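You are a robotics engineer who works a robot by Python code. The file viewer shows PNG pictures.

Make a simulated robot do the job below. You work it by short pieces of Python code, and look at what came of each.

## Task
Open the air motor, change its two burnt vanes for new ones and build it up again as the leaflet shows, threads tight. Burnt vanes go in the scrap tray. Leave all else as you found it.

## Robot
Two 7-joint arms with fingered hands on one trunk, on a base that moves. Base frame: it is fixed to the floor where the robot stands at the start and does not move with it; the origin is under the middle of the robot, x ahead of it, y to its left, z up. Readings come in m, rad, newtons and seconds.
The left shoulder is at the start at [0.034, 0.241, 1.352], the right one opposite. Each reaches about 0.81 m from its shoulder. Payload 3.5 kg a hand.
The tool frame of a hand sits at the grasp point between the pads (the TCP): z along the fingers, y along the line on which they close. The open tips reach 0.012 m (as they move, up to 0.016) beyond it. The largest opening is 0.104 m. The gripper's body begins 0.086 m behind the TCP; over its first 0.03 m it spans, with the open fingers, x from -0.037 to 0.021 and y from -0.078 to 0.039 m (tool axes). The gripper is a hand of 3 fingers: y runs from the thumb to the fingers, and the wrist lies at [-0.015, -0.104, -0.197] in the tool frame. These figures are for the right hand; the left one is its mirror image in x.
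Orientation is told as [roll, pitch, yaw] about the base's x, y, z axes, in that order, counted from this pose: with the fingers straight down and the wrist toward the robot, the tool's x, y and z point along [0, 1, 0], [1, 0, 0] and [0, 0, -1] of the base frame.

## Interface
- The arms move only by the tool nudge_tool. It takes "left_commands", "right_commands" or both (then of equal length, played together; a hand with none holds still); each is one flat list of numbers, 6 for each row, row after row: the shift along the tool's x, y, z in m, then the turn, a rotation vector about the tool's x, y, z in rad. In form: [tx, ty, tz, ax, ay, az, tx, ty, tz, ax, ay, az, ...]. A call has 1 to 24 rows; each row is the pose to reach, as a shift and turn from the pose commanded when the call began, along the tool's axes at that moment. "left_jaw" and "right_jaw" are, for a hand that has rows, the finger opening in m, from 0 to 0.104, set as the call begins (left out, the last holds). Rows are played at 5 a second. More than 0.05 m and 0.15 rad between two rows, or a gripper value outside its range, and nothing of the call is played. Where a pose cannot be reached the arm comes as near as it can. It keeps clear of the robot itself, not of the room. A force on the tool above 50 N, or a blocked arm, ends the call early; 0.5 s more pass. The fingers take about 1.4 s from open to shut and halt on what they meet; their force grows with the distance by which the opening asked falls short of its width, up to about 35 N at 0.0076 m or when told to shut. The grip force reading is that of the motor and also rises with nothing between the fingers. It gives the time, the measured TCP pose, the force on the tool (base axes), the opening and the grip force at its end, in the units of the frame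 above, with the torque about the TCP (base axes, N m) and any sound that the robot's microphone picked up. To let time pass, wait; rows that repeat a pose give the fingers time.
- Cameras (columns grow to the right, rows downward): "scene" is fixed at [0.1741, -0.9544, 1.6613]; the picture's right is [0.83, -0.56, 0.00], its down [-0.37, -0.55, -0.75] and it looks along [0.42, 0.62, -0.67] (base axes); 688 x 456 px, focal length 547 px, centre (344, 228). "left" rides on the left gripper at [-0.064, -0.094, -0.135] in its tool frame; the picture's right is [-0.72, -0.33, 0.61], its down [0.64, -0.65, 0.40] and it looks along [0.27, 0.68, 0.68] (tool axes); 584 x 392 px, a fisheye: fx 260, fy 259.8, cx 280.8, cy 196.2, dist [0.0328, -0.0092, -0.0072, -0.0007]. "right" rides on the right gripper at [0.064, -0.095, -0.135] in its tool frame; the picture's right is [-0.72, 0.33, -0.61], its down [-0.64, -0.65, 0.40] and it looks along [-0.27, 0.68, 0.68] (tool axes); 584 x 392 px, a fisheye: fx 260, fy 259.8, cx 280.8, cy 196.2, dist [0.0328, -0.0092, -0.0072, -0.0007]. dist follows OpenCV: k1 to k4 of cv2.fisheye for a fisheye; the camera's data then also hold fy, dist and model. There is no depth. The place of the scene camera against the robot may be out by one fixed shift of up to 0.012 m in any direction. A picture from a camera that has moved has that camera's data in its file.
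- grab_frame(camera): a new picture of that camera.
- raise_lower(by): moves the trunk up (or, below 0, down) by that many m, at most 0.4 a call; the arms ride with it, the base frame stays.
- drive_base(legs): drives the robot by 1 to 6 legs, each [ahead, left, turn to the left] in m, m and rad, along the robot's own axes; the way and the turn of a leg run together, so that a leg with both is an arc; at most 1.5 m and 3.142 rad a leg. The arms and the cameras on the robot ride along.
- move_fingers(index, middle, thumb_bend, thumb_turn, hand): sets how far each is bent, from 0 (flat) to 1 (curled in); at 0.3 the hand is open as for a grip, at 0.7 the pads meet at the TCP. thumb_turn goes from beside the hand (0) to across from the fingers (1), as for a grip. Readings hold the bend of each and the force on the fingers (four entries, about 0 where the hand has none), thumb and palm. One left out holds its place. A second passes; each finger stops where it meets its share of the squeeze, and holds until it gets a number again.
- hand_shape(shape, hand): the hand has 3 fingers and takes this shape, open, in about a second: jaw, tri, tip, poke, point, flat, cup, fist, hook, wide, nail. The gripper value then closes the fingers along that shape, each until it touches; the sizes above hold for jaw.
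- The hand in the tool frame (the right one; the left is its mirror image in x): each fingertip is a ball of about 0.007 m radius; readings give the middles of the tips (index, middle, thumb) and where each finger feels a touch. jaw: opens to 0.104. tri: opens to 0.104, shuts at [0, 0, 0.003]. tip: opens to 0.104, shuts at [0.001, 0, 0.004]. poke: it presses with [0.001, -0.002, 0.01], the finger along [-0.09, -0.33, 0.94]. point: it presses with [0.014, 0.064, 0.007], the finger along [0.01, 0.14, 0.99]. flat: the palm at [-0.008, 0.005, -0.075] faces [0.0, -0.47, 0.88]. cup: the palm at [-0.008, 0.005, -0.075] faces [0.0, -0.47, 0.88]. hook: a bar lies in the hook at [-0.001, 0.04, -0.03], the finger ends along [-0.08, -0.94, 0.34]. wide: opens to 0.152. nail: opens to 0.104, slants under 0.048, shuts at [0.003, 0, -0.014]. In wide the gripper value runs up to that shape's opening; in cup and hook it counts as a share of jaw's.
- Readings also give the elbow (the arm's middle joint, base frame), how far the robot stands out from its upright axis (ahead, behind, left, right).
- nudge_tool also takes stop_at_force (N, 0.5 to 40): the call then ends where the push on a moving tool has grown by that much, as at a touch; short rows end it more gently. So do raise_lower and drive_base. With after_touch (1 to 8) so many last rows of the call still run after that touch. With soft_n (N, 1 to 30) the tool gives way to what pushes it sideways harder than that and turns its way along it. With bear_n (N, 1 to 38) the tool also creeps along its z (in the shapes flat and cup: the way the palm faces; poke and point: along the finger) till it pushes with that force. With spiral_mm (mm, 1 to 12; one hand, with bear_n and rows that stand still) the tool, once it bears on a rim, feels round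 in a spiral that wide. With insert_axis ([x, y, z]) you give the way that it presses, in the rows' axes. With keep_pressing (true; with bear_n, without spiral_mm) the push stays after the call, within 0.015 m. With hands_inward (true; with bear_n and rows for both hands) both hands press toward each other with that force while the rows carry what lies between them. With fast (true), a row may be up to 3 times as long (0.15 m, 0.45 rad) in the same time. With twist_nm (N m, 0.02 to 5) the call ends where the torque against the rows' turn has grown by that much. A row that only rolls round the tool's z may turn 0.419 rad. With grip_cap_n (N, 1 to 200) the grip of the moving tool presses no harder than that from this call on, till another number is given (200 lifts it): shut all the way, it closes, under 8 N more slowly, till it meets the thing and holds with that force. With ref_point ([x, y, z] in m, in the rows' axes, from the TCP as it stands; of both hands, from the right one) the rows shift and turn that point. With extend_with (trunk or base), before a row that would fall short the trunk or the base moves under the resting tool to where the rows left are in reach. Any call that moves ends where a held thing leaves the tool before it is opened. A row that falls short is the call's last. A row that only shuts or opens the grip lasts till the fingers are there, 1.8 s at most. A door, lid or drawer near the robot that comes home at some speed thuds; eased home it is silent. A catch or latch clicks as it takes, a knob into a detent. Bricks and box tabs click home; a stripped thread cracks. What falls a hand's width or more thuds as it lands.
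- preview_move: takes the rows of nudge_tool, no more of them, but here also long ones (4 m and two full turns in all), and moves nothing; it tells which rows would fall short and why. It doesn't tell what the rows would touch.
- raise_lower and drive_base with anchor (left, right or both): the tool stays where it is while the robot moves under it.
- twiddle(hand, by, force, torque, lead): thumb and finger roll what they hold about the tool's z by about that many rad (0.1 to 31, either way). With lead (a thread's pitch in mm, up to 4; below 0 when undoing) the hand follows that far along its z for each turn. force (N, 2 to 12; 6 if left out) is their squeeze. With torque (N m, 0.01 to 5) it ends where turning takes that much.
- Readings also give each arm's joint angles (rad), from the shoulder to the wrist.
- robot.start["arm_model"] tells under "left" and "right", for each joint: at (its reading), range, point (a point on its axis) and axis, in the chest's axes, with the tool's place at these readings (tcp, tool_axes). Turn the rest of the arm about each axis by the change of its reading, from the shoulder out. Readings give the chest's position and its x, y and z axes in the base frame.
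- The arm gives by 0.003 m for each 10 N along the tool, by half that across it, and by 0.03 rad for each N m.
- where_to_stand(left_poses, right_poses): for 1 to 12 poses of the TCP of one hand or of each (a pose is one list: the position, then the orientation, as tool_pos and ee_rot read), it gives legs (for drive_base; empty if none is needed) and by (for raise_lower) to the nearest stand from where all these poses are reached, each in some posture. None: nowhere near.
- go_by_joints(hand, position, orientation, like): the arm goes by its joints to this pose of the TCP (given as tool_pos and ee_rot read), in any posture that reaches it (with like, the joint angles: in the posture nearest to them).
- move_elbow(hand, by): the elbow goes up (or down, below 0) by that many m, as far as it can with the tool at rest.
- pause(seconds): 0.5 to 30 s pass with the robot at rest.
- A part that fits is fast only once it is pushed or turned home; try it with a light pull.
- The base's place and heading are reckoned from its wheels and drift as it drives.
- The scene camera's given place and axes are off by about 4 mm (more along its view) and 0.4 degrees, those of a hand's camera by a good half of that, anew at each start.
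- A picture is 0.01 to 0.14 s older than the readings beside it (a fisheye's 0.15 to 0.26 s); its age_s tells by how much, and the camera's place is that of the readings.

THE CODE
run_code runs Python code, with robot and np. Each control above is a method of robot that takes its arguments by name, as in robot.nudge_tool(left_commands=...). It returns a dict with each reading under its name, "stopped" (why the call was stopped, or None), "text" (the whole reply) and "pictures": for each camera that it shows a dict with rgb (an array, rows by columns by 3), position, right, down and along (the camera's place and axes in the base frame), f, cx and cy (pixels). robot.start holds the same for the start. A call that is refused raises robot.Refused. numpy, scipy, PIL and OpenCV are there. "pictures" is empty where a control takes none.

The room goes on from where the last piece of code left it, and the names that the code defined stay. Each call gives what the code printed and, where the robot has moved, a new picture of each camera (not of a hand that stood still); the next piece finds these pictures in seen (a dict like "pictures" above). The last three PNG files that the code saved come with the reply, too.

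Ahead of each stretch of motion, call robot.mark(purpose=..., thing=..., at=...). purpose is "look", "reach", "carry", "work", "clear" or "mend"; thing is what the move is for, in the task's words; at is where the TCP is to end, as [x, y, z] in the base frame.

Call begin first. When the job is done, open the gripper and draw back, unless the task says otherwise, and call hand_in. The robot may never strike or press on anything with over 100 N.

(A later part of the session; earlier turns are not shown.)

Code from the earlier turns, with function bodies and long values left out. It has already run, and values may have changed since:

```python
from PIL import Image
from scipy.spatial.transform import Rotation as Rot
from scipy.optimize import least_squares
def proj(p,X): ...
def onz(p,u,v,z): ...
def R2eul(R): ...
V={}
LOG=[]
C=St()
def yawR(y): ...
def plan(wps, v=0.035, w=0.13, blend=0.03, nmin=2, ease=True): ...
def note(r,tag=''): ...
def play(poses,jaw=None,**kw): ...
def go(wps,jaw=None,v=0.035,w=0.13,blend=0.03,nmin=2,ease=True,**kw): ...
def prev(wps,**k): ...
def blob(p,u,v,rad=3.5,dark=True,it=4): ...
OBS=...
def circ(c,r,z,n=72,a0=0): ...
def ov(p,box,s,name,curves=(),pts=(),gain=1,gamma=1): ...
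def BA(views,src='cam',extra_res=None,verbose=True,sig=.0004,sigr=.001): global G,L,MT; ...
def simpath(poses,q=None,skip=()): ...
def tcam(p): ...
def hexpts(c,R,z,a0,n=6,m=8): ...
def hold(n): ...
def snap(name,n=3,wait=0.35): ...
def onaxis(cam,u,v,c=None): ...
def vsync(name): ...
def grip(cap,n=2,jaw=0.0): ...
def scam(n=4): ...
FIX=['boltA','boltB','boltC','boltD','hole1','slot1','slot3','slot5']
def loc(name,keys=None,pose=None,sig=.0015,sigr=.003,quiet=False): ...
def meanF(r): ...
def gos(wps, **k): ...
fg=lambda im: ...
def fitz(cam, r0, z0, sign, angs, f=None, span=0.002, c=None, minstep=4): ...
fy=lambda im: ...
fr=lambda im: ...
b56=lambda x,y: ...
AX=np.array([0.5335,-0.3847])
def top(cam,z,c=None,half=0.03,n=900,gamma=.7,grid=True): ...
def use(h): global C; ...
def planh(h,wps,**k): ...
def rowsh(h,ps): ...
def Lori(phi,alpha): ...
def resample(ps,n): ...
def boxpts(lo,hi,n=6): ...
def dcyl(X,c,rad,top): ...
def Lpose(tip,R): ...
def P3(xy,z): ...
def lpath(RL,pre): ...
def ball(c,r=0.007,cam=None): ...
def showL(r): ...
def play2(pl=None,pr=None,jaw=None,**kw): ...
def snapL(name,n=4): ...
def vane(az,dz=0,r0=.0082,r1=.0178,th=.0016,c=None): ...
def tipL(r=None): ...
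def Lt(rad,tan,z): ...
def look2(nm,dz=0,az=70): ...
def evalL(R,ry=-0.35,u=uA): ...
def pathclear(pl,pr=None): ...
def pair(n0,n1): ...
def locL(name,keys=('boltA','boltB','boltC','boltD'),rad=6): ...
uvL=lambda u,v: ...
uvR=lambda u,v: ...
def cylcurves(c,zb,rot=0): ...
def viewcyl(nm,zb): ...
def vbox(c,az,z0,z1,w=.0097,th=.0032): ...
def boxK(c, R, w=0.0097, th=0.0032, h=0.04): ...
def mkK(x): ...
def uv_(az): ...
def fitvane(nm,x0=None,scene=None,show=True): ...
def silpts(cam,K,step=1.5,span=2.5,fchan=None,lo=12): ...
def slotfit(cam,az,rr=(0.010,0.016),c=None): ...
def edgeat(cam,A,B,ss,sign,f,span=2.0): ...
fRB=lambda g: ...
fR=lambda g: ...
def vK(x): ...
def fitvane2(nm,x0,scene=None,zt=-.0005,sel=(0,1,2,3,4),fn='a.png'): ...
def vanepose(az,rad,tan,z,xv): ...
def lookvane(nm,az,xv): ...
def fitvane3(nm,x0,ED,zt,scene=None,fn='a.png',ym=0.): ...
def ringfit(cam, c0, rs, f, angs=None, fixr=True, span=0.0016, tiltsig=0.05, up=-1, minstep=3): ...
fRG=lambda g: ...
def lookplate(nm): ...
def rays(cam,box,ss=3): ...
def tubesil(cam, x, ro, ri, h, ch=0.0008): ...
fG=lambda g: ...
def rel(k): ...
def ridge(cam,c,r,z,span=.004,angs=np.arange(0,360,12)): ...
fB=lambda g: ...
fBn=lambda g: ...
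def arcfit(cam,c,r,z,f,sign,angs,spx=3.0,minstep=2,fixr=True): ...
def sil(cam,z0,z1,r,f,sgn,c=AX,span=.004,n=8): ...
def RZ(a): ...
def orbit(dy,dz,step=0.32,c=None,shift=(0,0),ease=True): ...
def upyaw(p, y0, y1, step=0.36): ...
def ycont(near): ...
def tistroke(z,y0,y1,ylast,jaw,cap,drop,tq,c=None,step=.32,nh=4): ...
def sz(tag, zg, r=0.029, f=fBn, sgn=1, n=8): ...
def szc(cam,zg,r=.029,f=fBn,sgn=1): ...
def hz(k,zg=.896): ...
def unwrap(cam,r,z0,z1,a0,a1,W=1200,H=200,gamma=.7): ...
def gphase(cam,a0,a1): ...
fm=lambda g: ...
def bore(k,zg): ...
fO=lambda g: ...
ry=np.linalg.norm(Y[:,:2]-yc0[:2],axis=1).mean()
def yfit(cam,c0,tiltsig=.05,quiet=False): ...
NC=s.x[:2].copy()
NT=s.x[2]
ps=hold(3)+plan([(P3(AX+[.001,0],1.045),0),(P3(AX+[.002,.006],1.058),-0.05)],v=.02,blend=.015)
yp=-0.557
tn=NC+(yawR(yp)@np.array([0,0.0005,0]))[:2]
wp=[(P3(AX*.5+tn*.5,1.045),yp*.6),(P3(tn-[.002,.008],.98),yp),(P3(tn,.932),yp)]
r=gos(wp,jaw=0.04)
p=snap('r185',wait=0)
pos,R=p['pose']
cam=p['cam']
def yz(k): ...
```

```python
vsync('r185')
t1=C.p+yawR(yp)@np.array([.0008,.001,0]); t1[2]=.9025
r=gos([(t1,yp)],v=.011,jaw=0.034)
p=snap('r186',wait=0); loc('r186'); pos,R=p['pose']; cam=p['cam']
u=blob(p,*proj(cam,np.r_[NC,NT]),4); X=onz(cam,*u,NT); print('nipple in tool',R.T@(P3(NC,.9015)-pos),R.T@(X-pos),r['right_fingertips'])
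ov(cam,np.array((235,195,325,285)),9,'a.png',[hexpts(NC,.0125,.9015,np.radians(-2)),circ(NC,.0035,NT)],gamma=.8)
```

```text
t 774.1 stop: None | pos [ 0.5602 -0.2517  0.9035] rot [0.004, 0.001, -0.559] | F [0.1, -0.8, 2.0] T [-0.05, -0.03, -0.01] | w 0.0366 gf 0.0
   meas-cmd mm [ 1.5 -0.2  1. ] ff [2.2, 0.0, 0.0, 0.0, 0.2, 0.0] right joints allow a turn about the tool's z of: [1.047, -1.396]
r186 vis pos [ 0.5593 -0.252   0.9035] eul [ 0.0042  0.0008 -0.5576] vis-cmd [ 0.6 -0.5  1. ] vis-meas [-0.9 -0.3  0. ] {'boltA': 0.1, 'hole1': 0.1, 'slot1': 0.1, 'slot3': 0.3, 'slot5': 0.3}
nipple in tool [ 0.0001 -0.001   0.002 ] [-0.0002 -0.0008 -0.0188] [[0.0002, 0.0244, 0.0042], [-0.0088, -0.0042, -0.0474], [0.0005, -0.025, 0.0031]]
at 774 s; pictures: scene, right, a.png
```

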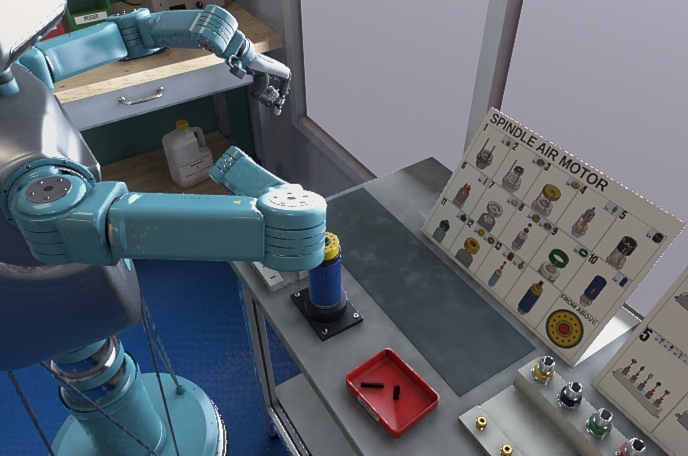

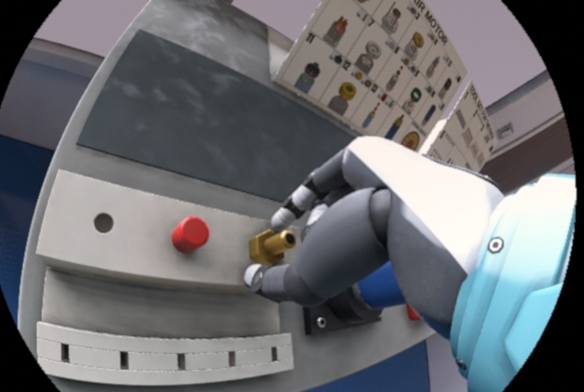

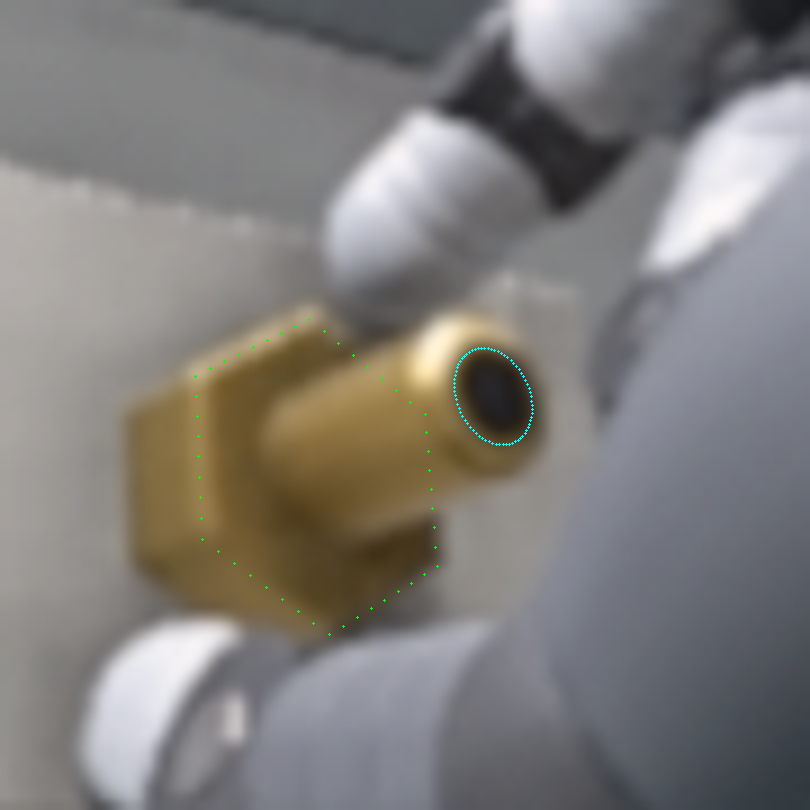

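```python
r=grip(10,2)
p=snap('r187',wait=0)
robot.mark(purpose='carry',thing='brass nipple',at=[float(AX[0]),float(AX[1]),1.049])
r=gos([(C.p+[0,0,0.022],None)],v=.008)
print(r['right_fingertips'],r.get('right_touch'))
p=snap('r188',wait=0)
ims=[np.array(ov(tcam(V[k]),np.array((235,205,315,285)),6.6,None,[hexpts((.0001,-.001),.0125,.002,0),hexpts((.0001,-.001),.0125,.013,0),circ((.0001,-.001),.0035,-.0188),circ((.0001,-.001),.006,.020)],gamma=.8)) for k in ('r186','r187','r188')]
Image.fromarray(np.hstack(ims)).save('a.png')
```

```text
t 775.1 stop: None | pos [ 0.5608 -0.2526  0.9048] rot [0.005, -0.005, -0.56] | F [0.4, -0.2, 5.2] T [0.0, -0.02, -0.05] | w 0.0189 gf 0.1
   meas-cmd mm [ 2.1 -1.1  2.3] ff [2.6, 0.1, 0.0, 0.1, 1.9, 0.0] right joints allow a turn about the tool's z of: [1.047, -1.396]
   tips [[-0.0002, 0.0175, 0.0049], [-0.0088, -0.0042, -0.0474], [-0.0004, -0.0191, 0.003]] touch [[0.0033, 0.019, 0.0129], None, [0.0013, -0.0187, 0.0084]]
t 776.7 stop: None | pos [ 0.5589 -0.2528  0.9246] rot [0.002, -0.001, -0.559] | F [0.4, 0.4, -0.2] T [-0.02, 0.01, 0.02] | w 0.0164 gf 10.2
   meas-cmd mm [ 0.2 -1.3  0.1] ff [10.0, 0.0, 0.0, 0.1, 10.0, 0.0] right joints allow a turn about the tool's z of: [1.047, -1.396]
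[[0.0009, 0.0108, 0.0036], [-0.0095, -0.0027, -0.0562], [-0.0002, -0.0212, 0.0034]] [[0.001, 0.0071, 0.0044], None, [0.0005, -0.0157, 0.002]]
at 777 s; pictures: scene, right, a.png
```

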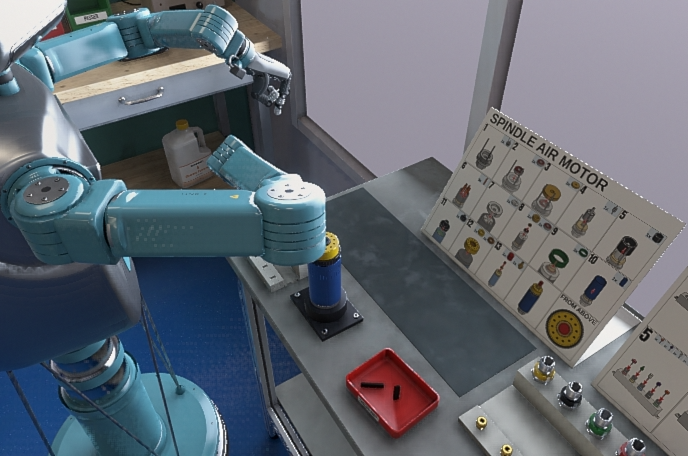

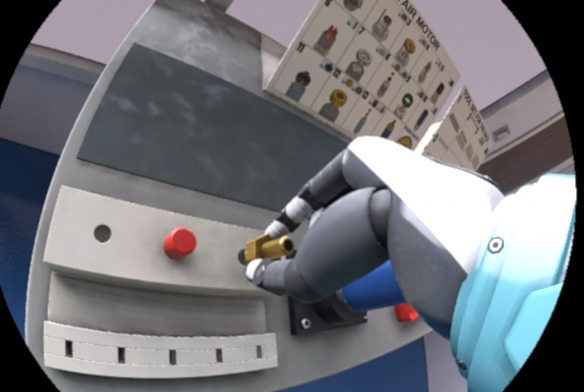

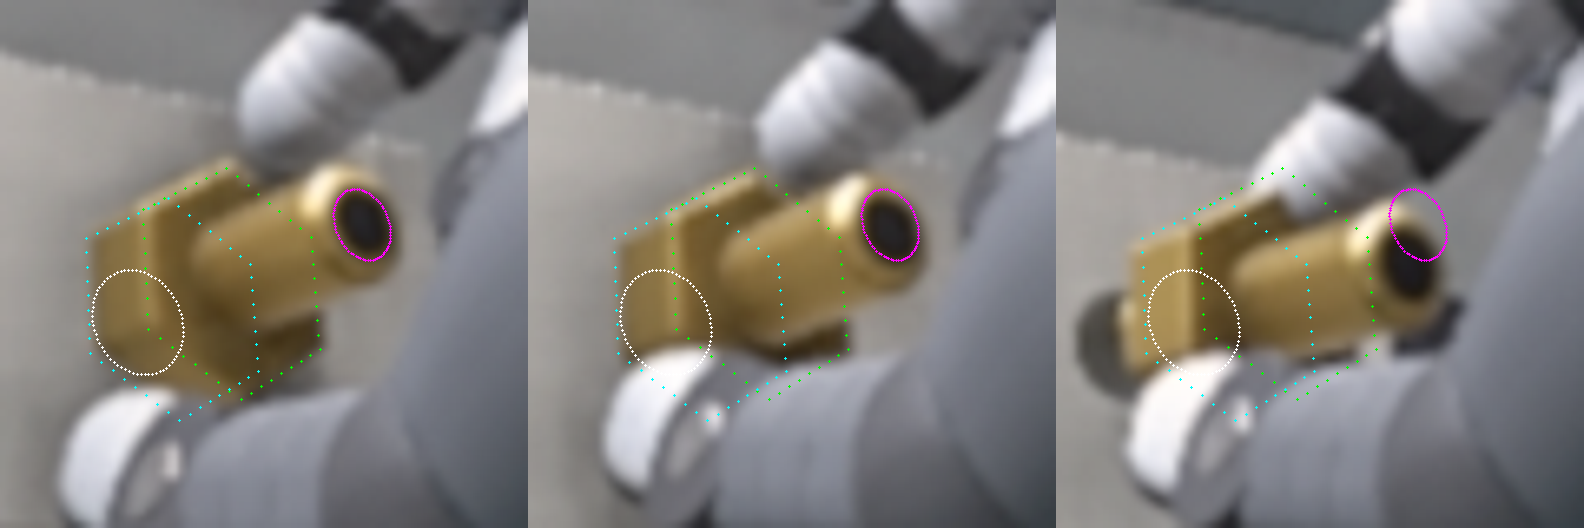

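```python
p=snap('r188',wait=0,n=8)
a=ov(tcam(V['r186']),np.array((238,218,302,272)),13,None,[],gamma=.7); b=ov(tcam(p),np.array((238,218,302,272)),13,None,[],gamma=.7)
im=Image.fromarray(np.hstack([np.array(a),np.array(b)])); im.save('a.png')
```

```text
at 777 s; pictures: a.png
```

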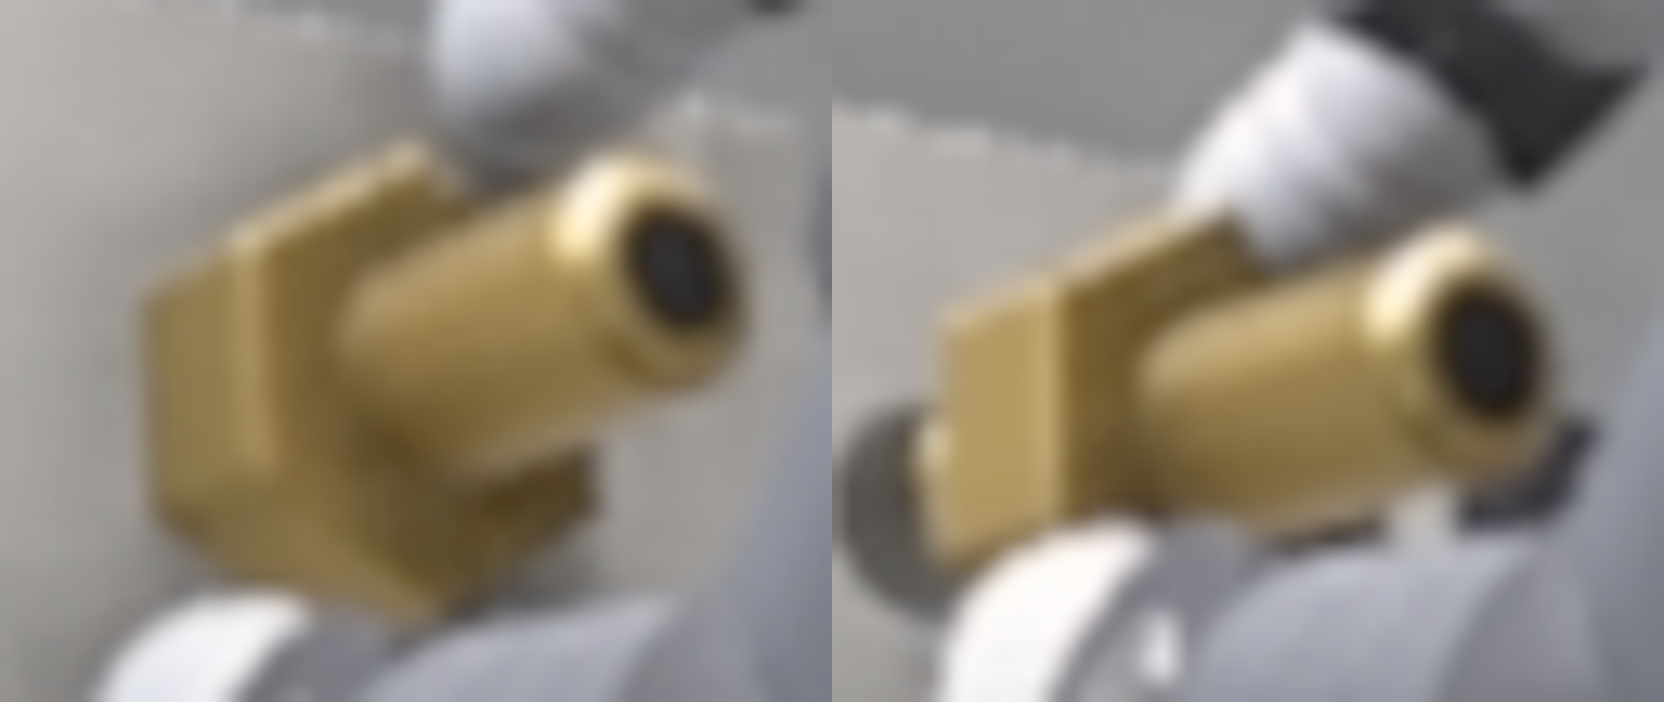

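```python
Rh=.0125
MP=np.array([[Rh,0,0],[Rh/2,.866*Rh,0],[Rh/2,-.866*Rh,0],[Rh,0,.011],[Rh/2,-.866*Rh,.011],[0,0,-.0208]])
tc=tcam(V['r186'])
px=lambda a:np.array(a,float)/13+[238,218]-.5
U0=px([(250,245),(415,152),(258,478),(142,302),(153,512),(677,263)])
U1=px([(218,283),(396,205),(219,522),(108,322),(110,560),(656,352)])
cal=U0-proj(tc,MP+[.0001,-.001,.002]); print(cal.round(2))
def npose(U,w=None,x0=None,prior=None):
    w=np.ones(len(U)) if w is None else np.array(w)
    f=lambda x:np.r_[((proj(tc,x[:3]+Rot.from_rotvec(x[3:]).apply(MP))+cal-U)*w[:,None]/.35).ravel(),[] if prior is None else (x[1]-prior)/.001]
    s=least_squares(f,[0,-.004,.002,0,0,0],x_scale=[.001]*3+[.05]*3); J=s.jac; sd=np.sqrt(np.diag(np.linalg.inv(J.T@J)))
    return s.x,sd,np.abs(s.fun).max()
x,sd,e=npose(U1,[1,1,.5,1,.7,2]); print(x.round(4),sd.round(4),e)
x,sd,e=npose(U1,[1,1,.5,1,.7,2],prior=-.0048); print(x.round(4),sd.round(4),e)
Rn=Rot.from_rotvec(x[3:]).as_matrix(); T=lambda P:x[:3]+P@Rn.T
ov(tcam(p),np.array((238,218,302,272)),13,'a.png',[T(hexpts((0,0),Rh,0,0)),T(hexpts((0,0),Rh,.011,0)),T(circ((0,0),.0035,-.0208)),T(circ((0,0),.006,.018)),T(circ((0,0),.006,0))],gamma=.7)
print('shank tip',T(np.array([[0,0,.018]])))
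```

```text
[[ 0.46  0.03]
 [ 0.52 -0.85]
 [ 0.27 -0.2 ]
 [ 0.75 -0.04]
 [ 1.02 -1.26]
 [ 0.04 -0.9 ]]
[ 0.0011 -0.0057  0.001  -0.0421  0.0585  0.0419] [0.0007 0.0011 0.0017 0.0138 0.0153 0.0184] 2.0657245670839757
[ 0.0007 -0.0052  0.0018 -0.0386  0.0644  0.0391] [0.0005 0.0008 0.0012 0.0129 0.0122 0.0179] 2.261277446054919
shank tip [[ 0.0019 -0.0045  0.0198]]
at 777 s; pictures: a.png
```

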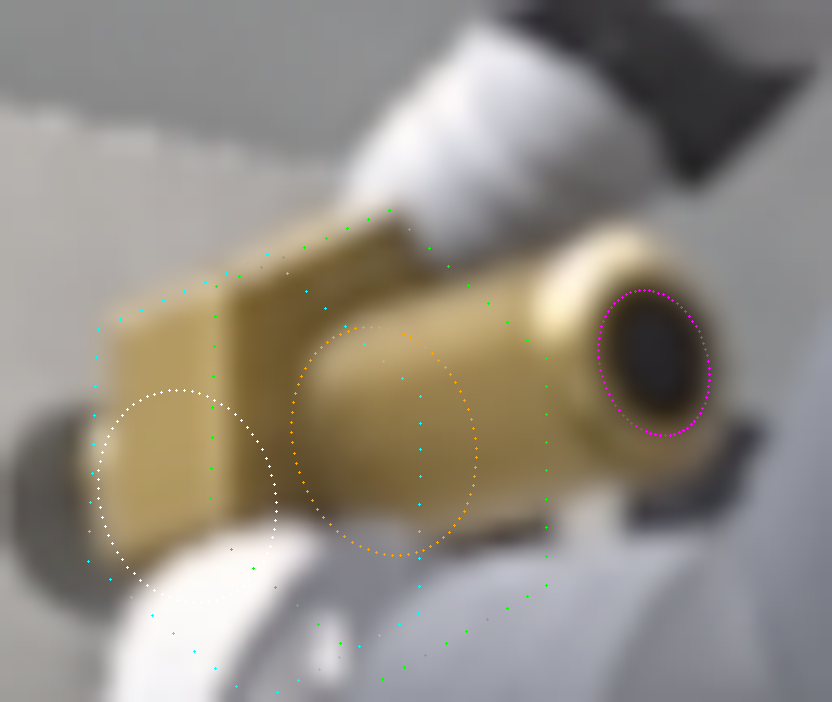

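```python
NP=x.copy(); YN=2.9
def nipple_pose(NP,y,ztip,c=None):
    c=AX if c is None else c
    Rn=Rot.from_rotvec(NP[3:]).as_matrix(); ax=Rn[:,2]
    lean=Rot.from_rotvec(np.cross(ax,[0,0,1])).as_matrix()      # takes the nipple's axis to tool z
    R=yawR(y)@lean; tip=NP[:3]+Rn@[0,0,.018]
    return np.r_[c,ztip]-R@tip,R
p1,R1=nipple_pose(NP,YN,1.038); print(p1,R2eul(R1),R1@Rot.from_rotvec(NP[3:]).as_matrix()[:,2])
wp=[(P3(C.p[:2],.975),-0.3),(P3(C.p[:2]*.75+AX*.25,1.055),0.7),(P3(C.p[:2]*.35+AX*.65,1.078),1.8),(P3(p1[:2],1.078),R1),(p1,R1)]
print(simpath(plan(wp,v=.028,w=.14)[:-10])[1:]); pr=prev(wp)
r=gos(wp,v=.028,w=.14)
print(r['right_fingertips'],r.get('right_touch'))
p=snap('r189',wait=0.1,n=8); loc('r189'); pos,R=p['pose']; cam=p['cam']
ov(tcam(p),np.array((238,218,302,272)),13,'a.png',[T(hexpts((0,0),Rh,0,0)),T(hexpts((0,0),Rh,.011,0)),T(circ((0,0),.0035,-.0208)),T(circ((0,0),.006,.018)),T(circ((0,0),.006,0))],gamma=.7)
sc=scam(8); ov(sc,np.array((305,205,345,260)),16,'b.png',[circ(AX,.006,1.031),circ(AX,.0125,1.056),circ(AX,.0035,1.0768)],gamma=.7)
```

```text
[ 0.5285 -0.3828  1.0577] [-0.0636  0.0398  2.8987] [-0.0001 -0.     -1.    ]
(np.float64(2.9946423170083723e-06), (np.float64(0.07), 'motor', 13))
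29 rows: every row is in reach
right fingertips at the last pose, as now bent (base frame): [[0.518, -0.382, 1.053], [0.53, -0.379, 1.114], [0.549, -0.389, 1.055]]
t 782.0 stop: None | pos [ 0.531  -0.3768  1.0768] rot [-0.061, 0.028, 2.707] | F [-0.1, -0.5, -1.6] T [0.02, 0.02, -0.01] | w 0.0144 gf 10.2
   meas-cmd mm [ 0.1 -1.8 -1.2] ff [9.5, 0.0, 0.0, 0.1, 9.5, 0.0] right joints allow a turn about the tool's z of: [4.712, -1.047]
t 783.0 stop: None | pos [ 0.5284 -0.3839  1.0553] rot [-0.07, 0.042, 2.895] | F [0.7, 0.3, -0.2] T [0.0, 0.04, -0.01] | w 0.0143 gf 10.2
   meas-cmd mm [-0.1 -1.1 -2.4] ff [9.4, 0.1, 0.0, 0.1, 9.5, 0.0] right joints allow a turn about the tool's z of: [4.887, -0.873]
[[0.0014, 0.012, 0.0035], [-0.0087, -0.0018, -0.0595], [-0.0007, -0.0201, 0.003]] [[0.0002, 0.0074, 0.0042], None, [-0.0011, -0.015, 0.0027]]
r189 vis pos [ 0.5288 -0.3846  1.0567] eul [-0.0694  0.043   2.8963] vis-cmd [ 0.3 -1.7 -1. ] vis-meas [ 0.4 -0.7  1.4] {'boltB': 0.1, 'boltC': 0.1, 'boltD': 0.3, 'hole1': 0.1}
at 783 s; pictures: scene, right, a.png, b.png
```

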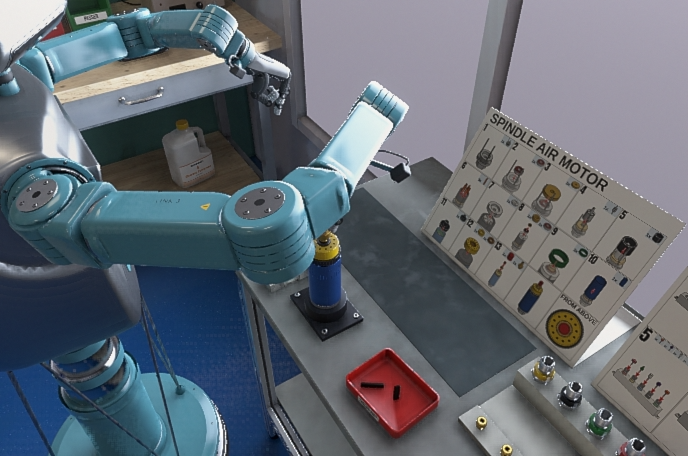

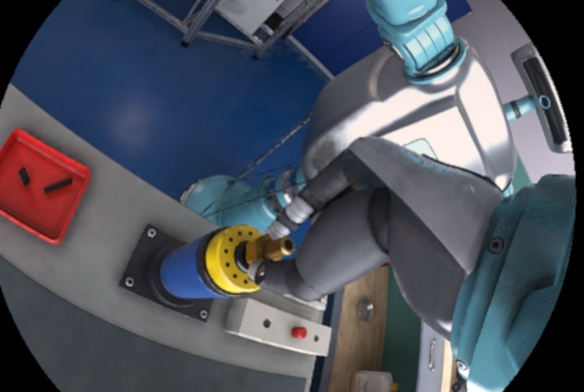

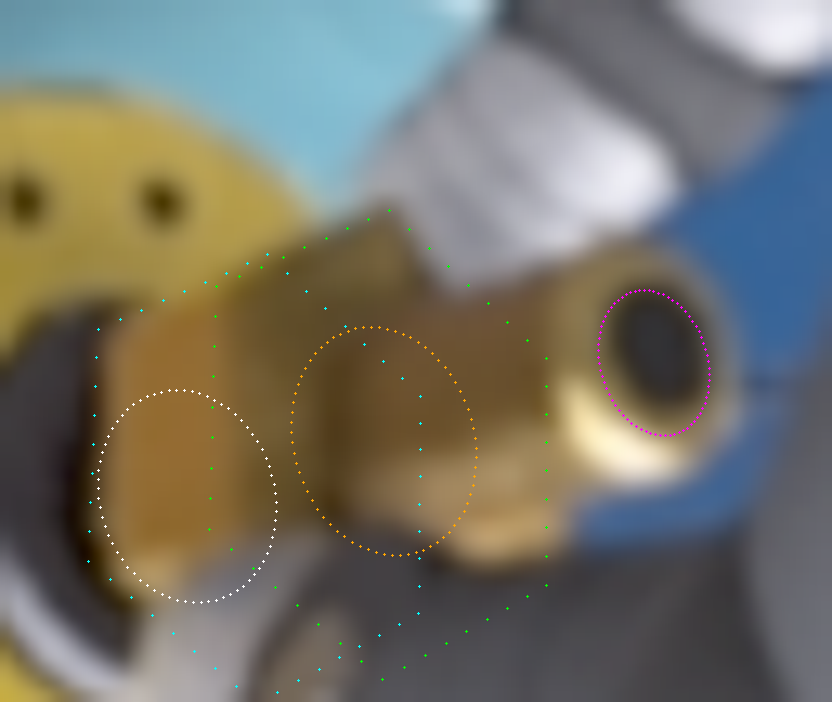

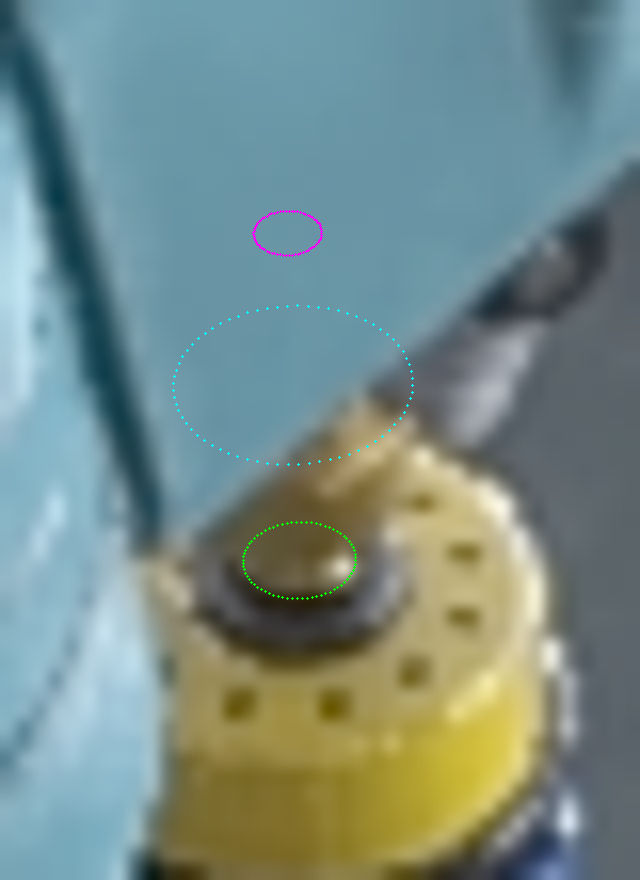

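```python
U2=px([(226,283),(396,203),(226,522),(108,330),(112,572),(662,350)])
x2,sd,e=npose(U2,[.5,1,.3,1,.5,2],prior=-.0043); print(x2.round(4),sd.round(4),e)
NP=(x2+NP)/2
xy=yfit(cam,np.r_[AX,1.029]); 
Rn=Rot.from_rotvec(NP[3:]).as_matrix(); tip=pos+R@(NP[:3]+Rn@[0,0,.0195]); print('tip',(tip[:2]-AX)*1000,tip[2],'axis',R@Rn[:,2])
u=proj(cam,xy[:3]); print('yellow centre at z 1.029',(onz(cam,*u,1.029)[:2]-AX)*1000)
for k in ('r16',):
    ov(tcam(V[k]),np.array((235,210,305,275)),12,'a.png',[],gamma=.6)
```

```text
[ 0.0003 -0.0048  0.0024 -0.0243  0.0716  0.0241] [0.0005 0.0008 0.0013 0.0142 0.0134 0.0214] 2.446991118373246
  yellow [ 0.5337 -0.3872  1.0318 -0.0471 -0.0126  0.1886] 4 1.1172162477414485
tip [ 0.3507 -1.4665] 1.0352533899402059 axis [ 0.0106 -0.0007 -0.9999]
yellow centre at z 1.029 [-0.9383 -0.8612]
at 783 s; pictures: a.png
```

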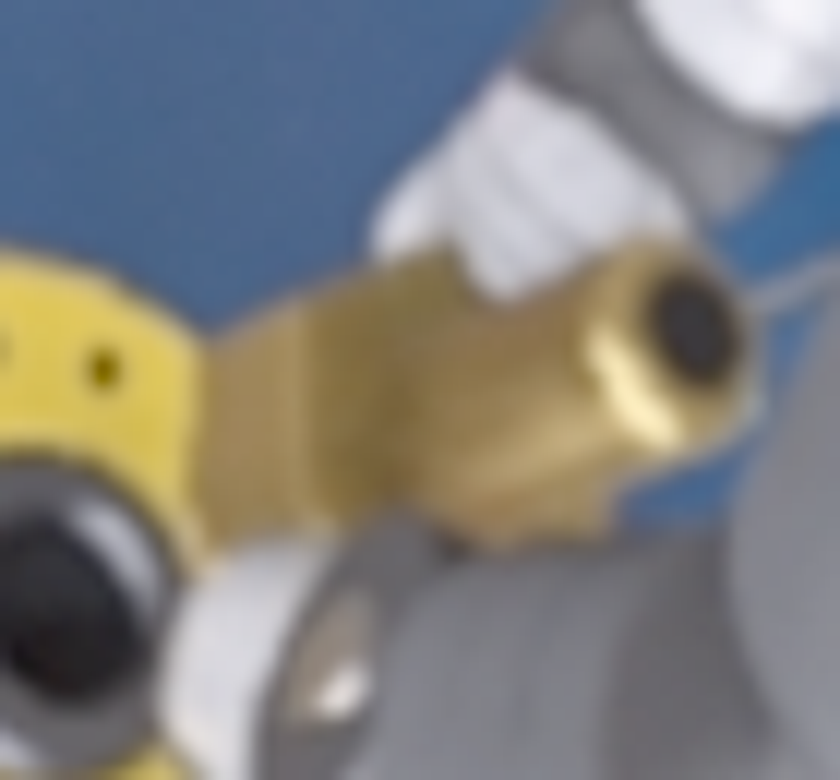

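```python
for i in range(12):
    a=.1716+i*np.pi/6; L['y%d'%i]=np.array([.5335+ry*np.cos(a),-.3847+ry*np.sin(a),1.0291])
YK=FIX+['y%d'%i for i in range(12)]
loc('r184',YK); loc('r189',YK,sigr=.005)
pos,R=V['r189']['pose']; cam=V['r189']['cam']
tip=pos+R@(NP[:3]+Rn@[0,0,.0195]); print('tip',(tip[:2]-AX)*1000,tip[2],'axis',R@Rn[:,2])
ov(cam,np.array((195,210,305,305)),9,'a.png',[circ(AX,.006,1.031),circ(AX,.0115,1.0305),circ(tip,.006,tip[2])],pts=[L['y%d'%i] for i in range(12)],gamma=.7)
```

```text
r184 vis pos [ 0.5369 -0.381   1.0592] eul [-0.0031  0.0022 -0.042 ] vis-cmd [ 1.4 -2.3  1.2] vis-meas [ 0.5  0.5 -0.4] {'boltA': 0.1, 'boltB': 0.0, 'boltD': 0.0, 'hole1': 0.0, 'slot1': 0.0, 'slot3': 0.0, 'slot5': 0.1, 'y0': 0.2, 'y1': 0.0, 'y2': 0.1, 'y3': 0.1, 'y4': 0.0, 'y5': 0.1, 'y6': 0.1, 'y7': 0.1, 'y8': 0.1, 'y9': 0.0, 'y10': 0.0, 'y11': 0.1}
r189 vis pos [ 0.5298 -0.3843  1.0572] eul [-0.0665  0.0388  2.8977] vis-cmd [ 1.3 -1.5 -0.5] vis-meas [ 1.4 -0.4  1.9] {'boltB': 0.1, 'boltC': 0.1, 'boltD': 0.2, 'hole1': 0.1, 'y0': 0.0, 'y6': 0.1, 'y7': 0.2, 'y8': 0.1, 'y9': 0.1, 'y10': 0.1, 'y11': 0.0}
tip [ 1.2592 -1.2324] 1.0357392762246924 axis [ 0.0058 -0.0025 -1.    ]
at 783 s; pictures: a.png
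```

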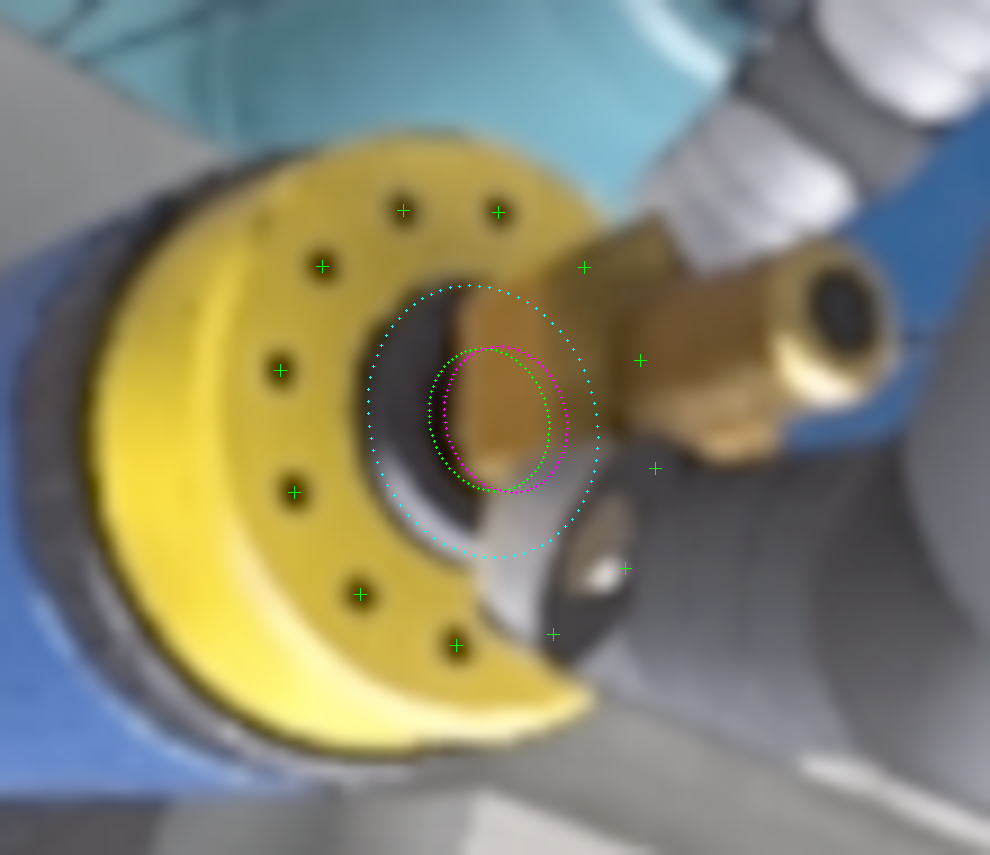

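```python
vsync('r189')
r=gos([(C.p+[-.0011,.0011,-0.0028],None)],v=.002,stop_at_force=2.5)
def nstate(k,ln=.0195):
    p=snap(k,wait=0.05,n=6); loc(k,YK,sigr=.005,quiet=True); pos,R=p['pose']
    Rn=Rot.from_rotvec(NP[3:]).as_matrix(); tip=pos+R@(NP[:3]+Rn@[0,0,ln]); tc=tcam(p)
    u=blob(p,*proj(tc,NP[:3]+Rn@[0,0,-.0208]),5)
    print(k,'hand',pos,R2eul(R).round(3),len(OBS[k]),'tip',((tip[:2]-AX)*1000).round(2),round(tip[2],4),'axis',(R@Rn[:,2]).round(3),'bore px',np.round(u,2),'on axis',np.round(onaxis(p['cam'],*u),4))
    return p
p=nstate('r190')
sc=scam(8); ov(sc,np.array((305,225,345,260)),20,'b.png',[circ(AX,.006,1.031),circ(AX,.0115,1.0305)],gamma=.7)
ov(p['cam'],np.array((195,210,305,305)),9,'a.png',[circ(AX,.006,1.031),circ(AX,.0115,1.0305)],gamma=.7)
```

```text
t 784.2 stop: None | pos [ 0.5288 -0.3836  1.0551] rot [-0.067, 0.041, 2.895] | F [0.9, 0.4, -0.4] T [0.01, 0.0, -0.01] | w 0.0144 gf 9.9
   meas-cmd mm [ 0.1 -0.4  0.7] ff [10.1, 0.0, 0.0, 0.0, 10.2, 0.0] right joints allow a turn about the tool's z of: [4.887, -0.873]
r190 hand [ 0.5284 -0.3833  1.0543] [-0.066  0.039  2.895] 11 tip [-0.12 -0.27] 1.0329 axis [ 0.006 -0.003 -1.   ] bore px [288.13 244.17] on axis [1.0735 0.0011]
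at 784 s; pictures: scene, b.png, a.png
```

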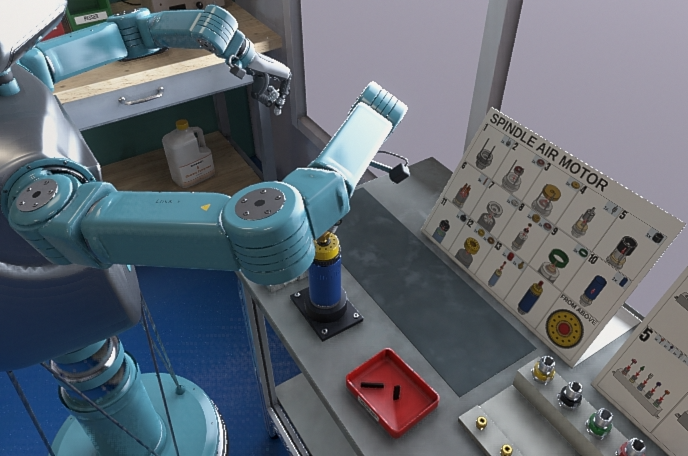

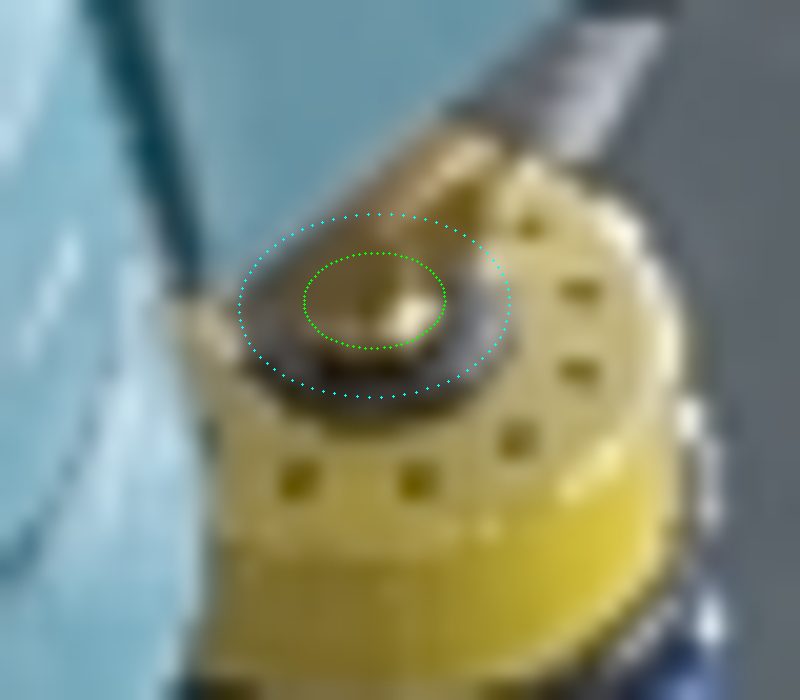

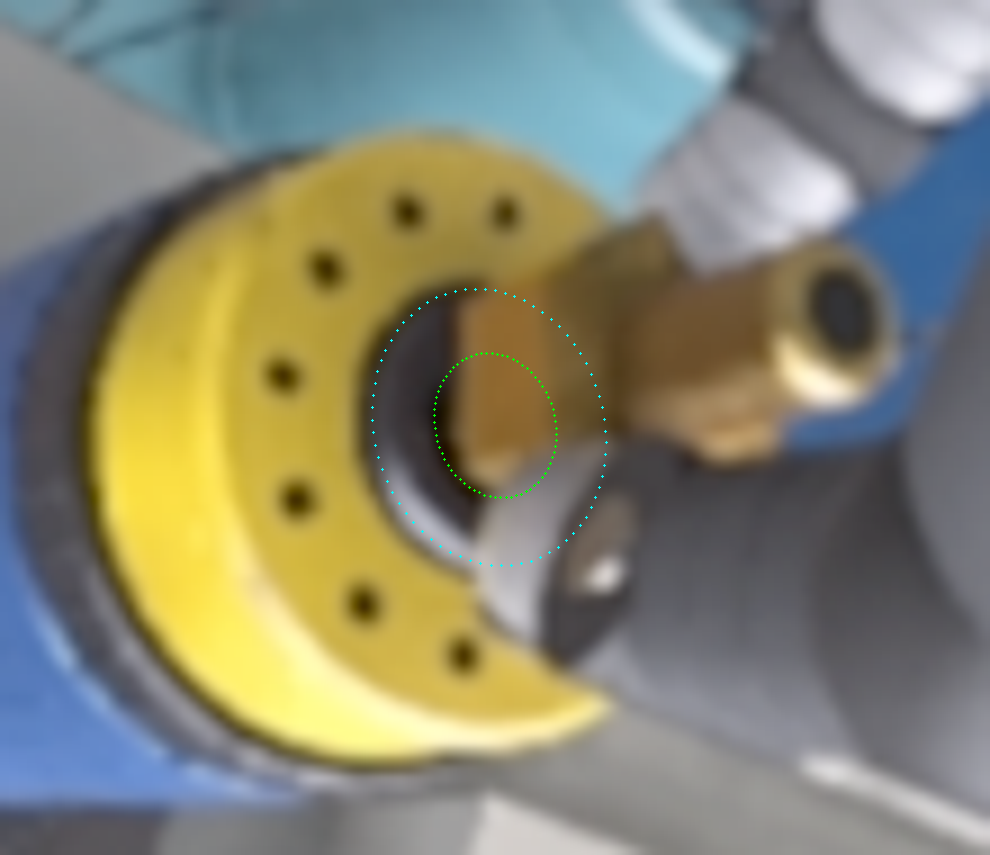

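```python
robot.mark(purpose='work',thing='brass nipple',at=[float(AX[0]),float(AX[1]),1.042])
r=go([(C.p+[.0001,.0002,-0.009],None)],v=.0012,stop_at_force=2.5,ease=False); print(r['right_fingertips'],r.get('right_touch'))
p=nstate('r191')
sc=scam(8); ov(sc,np.array((305,225,345,260)),20,'b.png',[circ(AX,.006,1.031),circ(AX,.0115,1.0305)],gamma=.7)
ov(p['cam'],np.array((195,210,305,305)),9,'a.png',[circ(AX,.006,1.031),circ(AX,.0115,1.0305)],gamma=.7)
```

```text
t 785.5 stop: stopped in row 4 (right hand): the force on the tool changed by as much as was asked; the commanded pose now lies on the row's line, as far along as the tool got | pos [ 0.5274 -0.3836  1.0528] rot [-0.065, 0.045, 2.893] | F [0.2, -0.5, 0.0] T [0.07, -0.03, -0.02] | w 0.0147 gf 10.2
   meas-cmd mm [0. 0. 0.] ff [9.6, 0.0, 0.1, 0.0, 10.3, 0.0] right joints allow a turn about the tool's z of: [4.887, -0.873] / stopped in row 4 (right hand): the force on the tool changed by as much as was asked; the commanded pose now lies on the row's line, as far along as the tool got
[[0.0014, 0.012, 0.0035], [-0.0087, -0.0018, -0.0595], [-0.0007, -0.0201, 0.003]] [[0.0001, 0.0071, 0.0036], None, [0.0, -0.0153, 0.0041]]
r191 hand [ 0.5284 -0.3831  1.0527] [-0.066  0.039  2.895] 11 tip [-0.12 -0.1 ] 1.0313 axis [ 0.006 -0.003 -1.   ] bore px [288.66 243.55] on axis [1.0727 0.0013]
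at 785 s; pictures: scene, b.png, a.png
```

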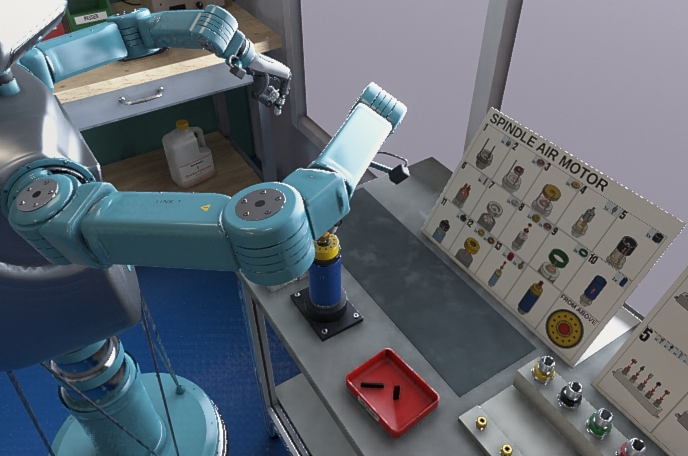

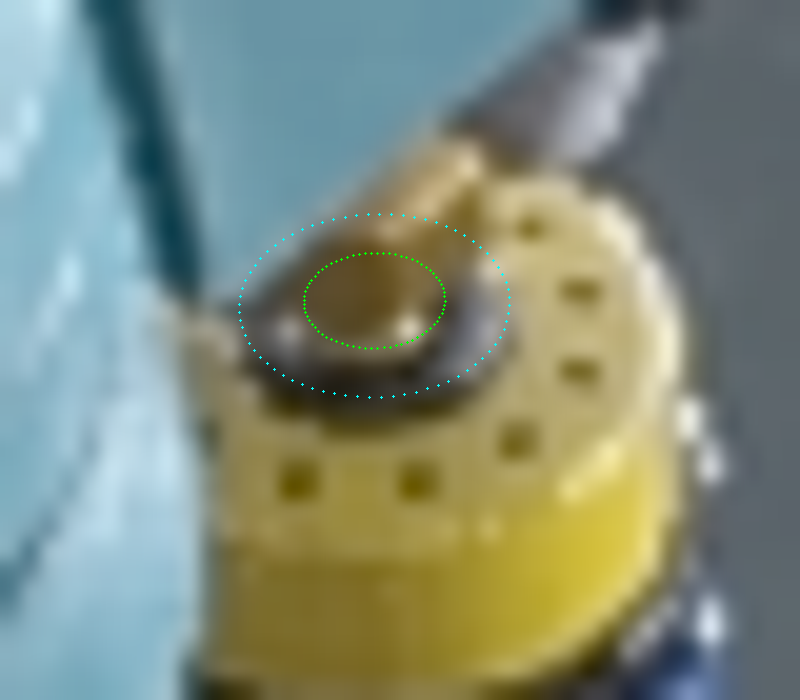

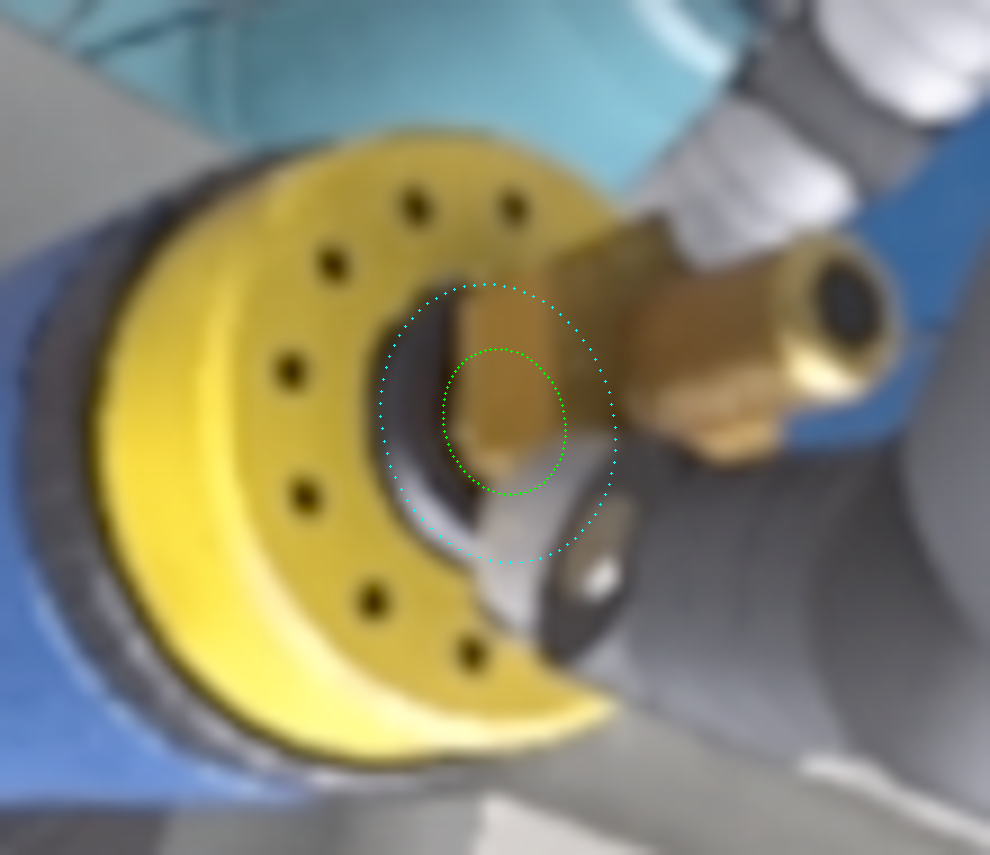

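```python
p1=C.p+[.0012,.0003,.0004]
r=go([(p1,None),(p1+[0,0,-.0075],None)],v=.0012,stop_at_force=2.5,ease=False,blend=0); print(r['right_fingertips'],r.get('right_touch'))
p=nstate('r192')
sc=scam(8); ov(sc,np.array((305,225,345,260)),20,'b.png',[circ(AX,.006,1.031),circ(AX,.0115,1.0305)],gamma=.7)
ov(p['cam'],np.array((195,210,305,305)),9,'a.png',[circ(AX,.006,1.031),circ(AX,.0115,1.0305)],gamma=.7)
```

```text
t 786.9 stop: stopped in row 4 (right hand): the force on the tool changed by as much as was asked; the commanded pose now lies on the row's line, as far along as the tool got | pos [ 0.5298 -0.3838  1.0512] rot [-0.065, 0.042, 2.894] | F [2.2, -1.6, -2.1] T [0.01, 0.07, -0.02] | w 0.0148 gf 9.9
   meas-cmd mm [0. 0. 0.] ff [8.6, 0.0, 0.0, 0.1, 10.4, 0.1] right joints allow a turn about the tool's z of: [4.887, -0.873] / stopped in row 4 (right hand): the force on the tool changed by as much as was asked; the commanded pose now lies on the row's line, as far along as the tool got
[[0.0014, 0.012, 0.0035], [-0.0087, -0.0018, -0.0595], [0.0004, -0.0201, 0.002]] [[0.0001, 0.0059, 0.0047], None, [-0.0003, -0.0149, 0.0026]]
r192 hand [ 0.5298 -0.3832  1.0506] [-0.066  0.037  2.894] 10 tip [ 1.21 -0.15] 1.0291 axis [ 0.004 -0.002 -1.   ] bore px [287.16 244.53] on axis [ 1.0682 -0.0002]
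at 787 s; pictures: scene, b.png, a.png
```

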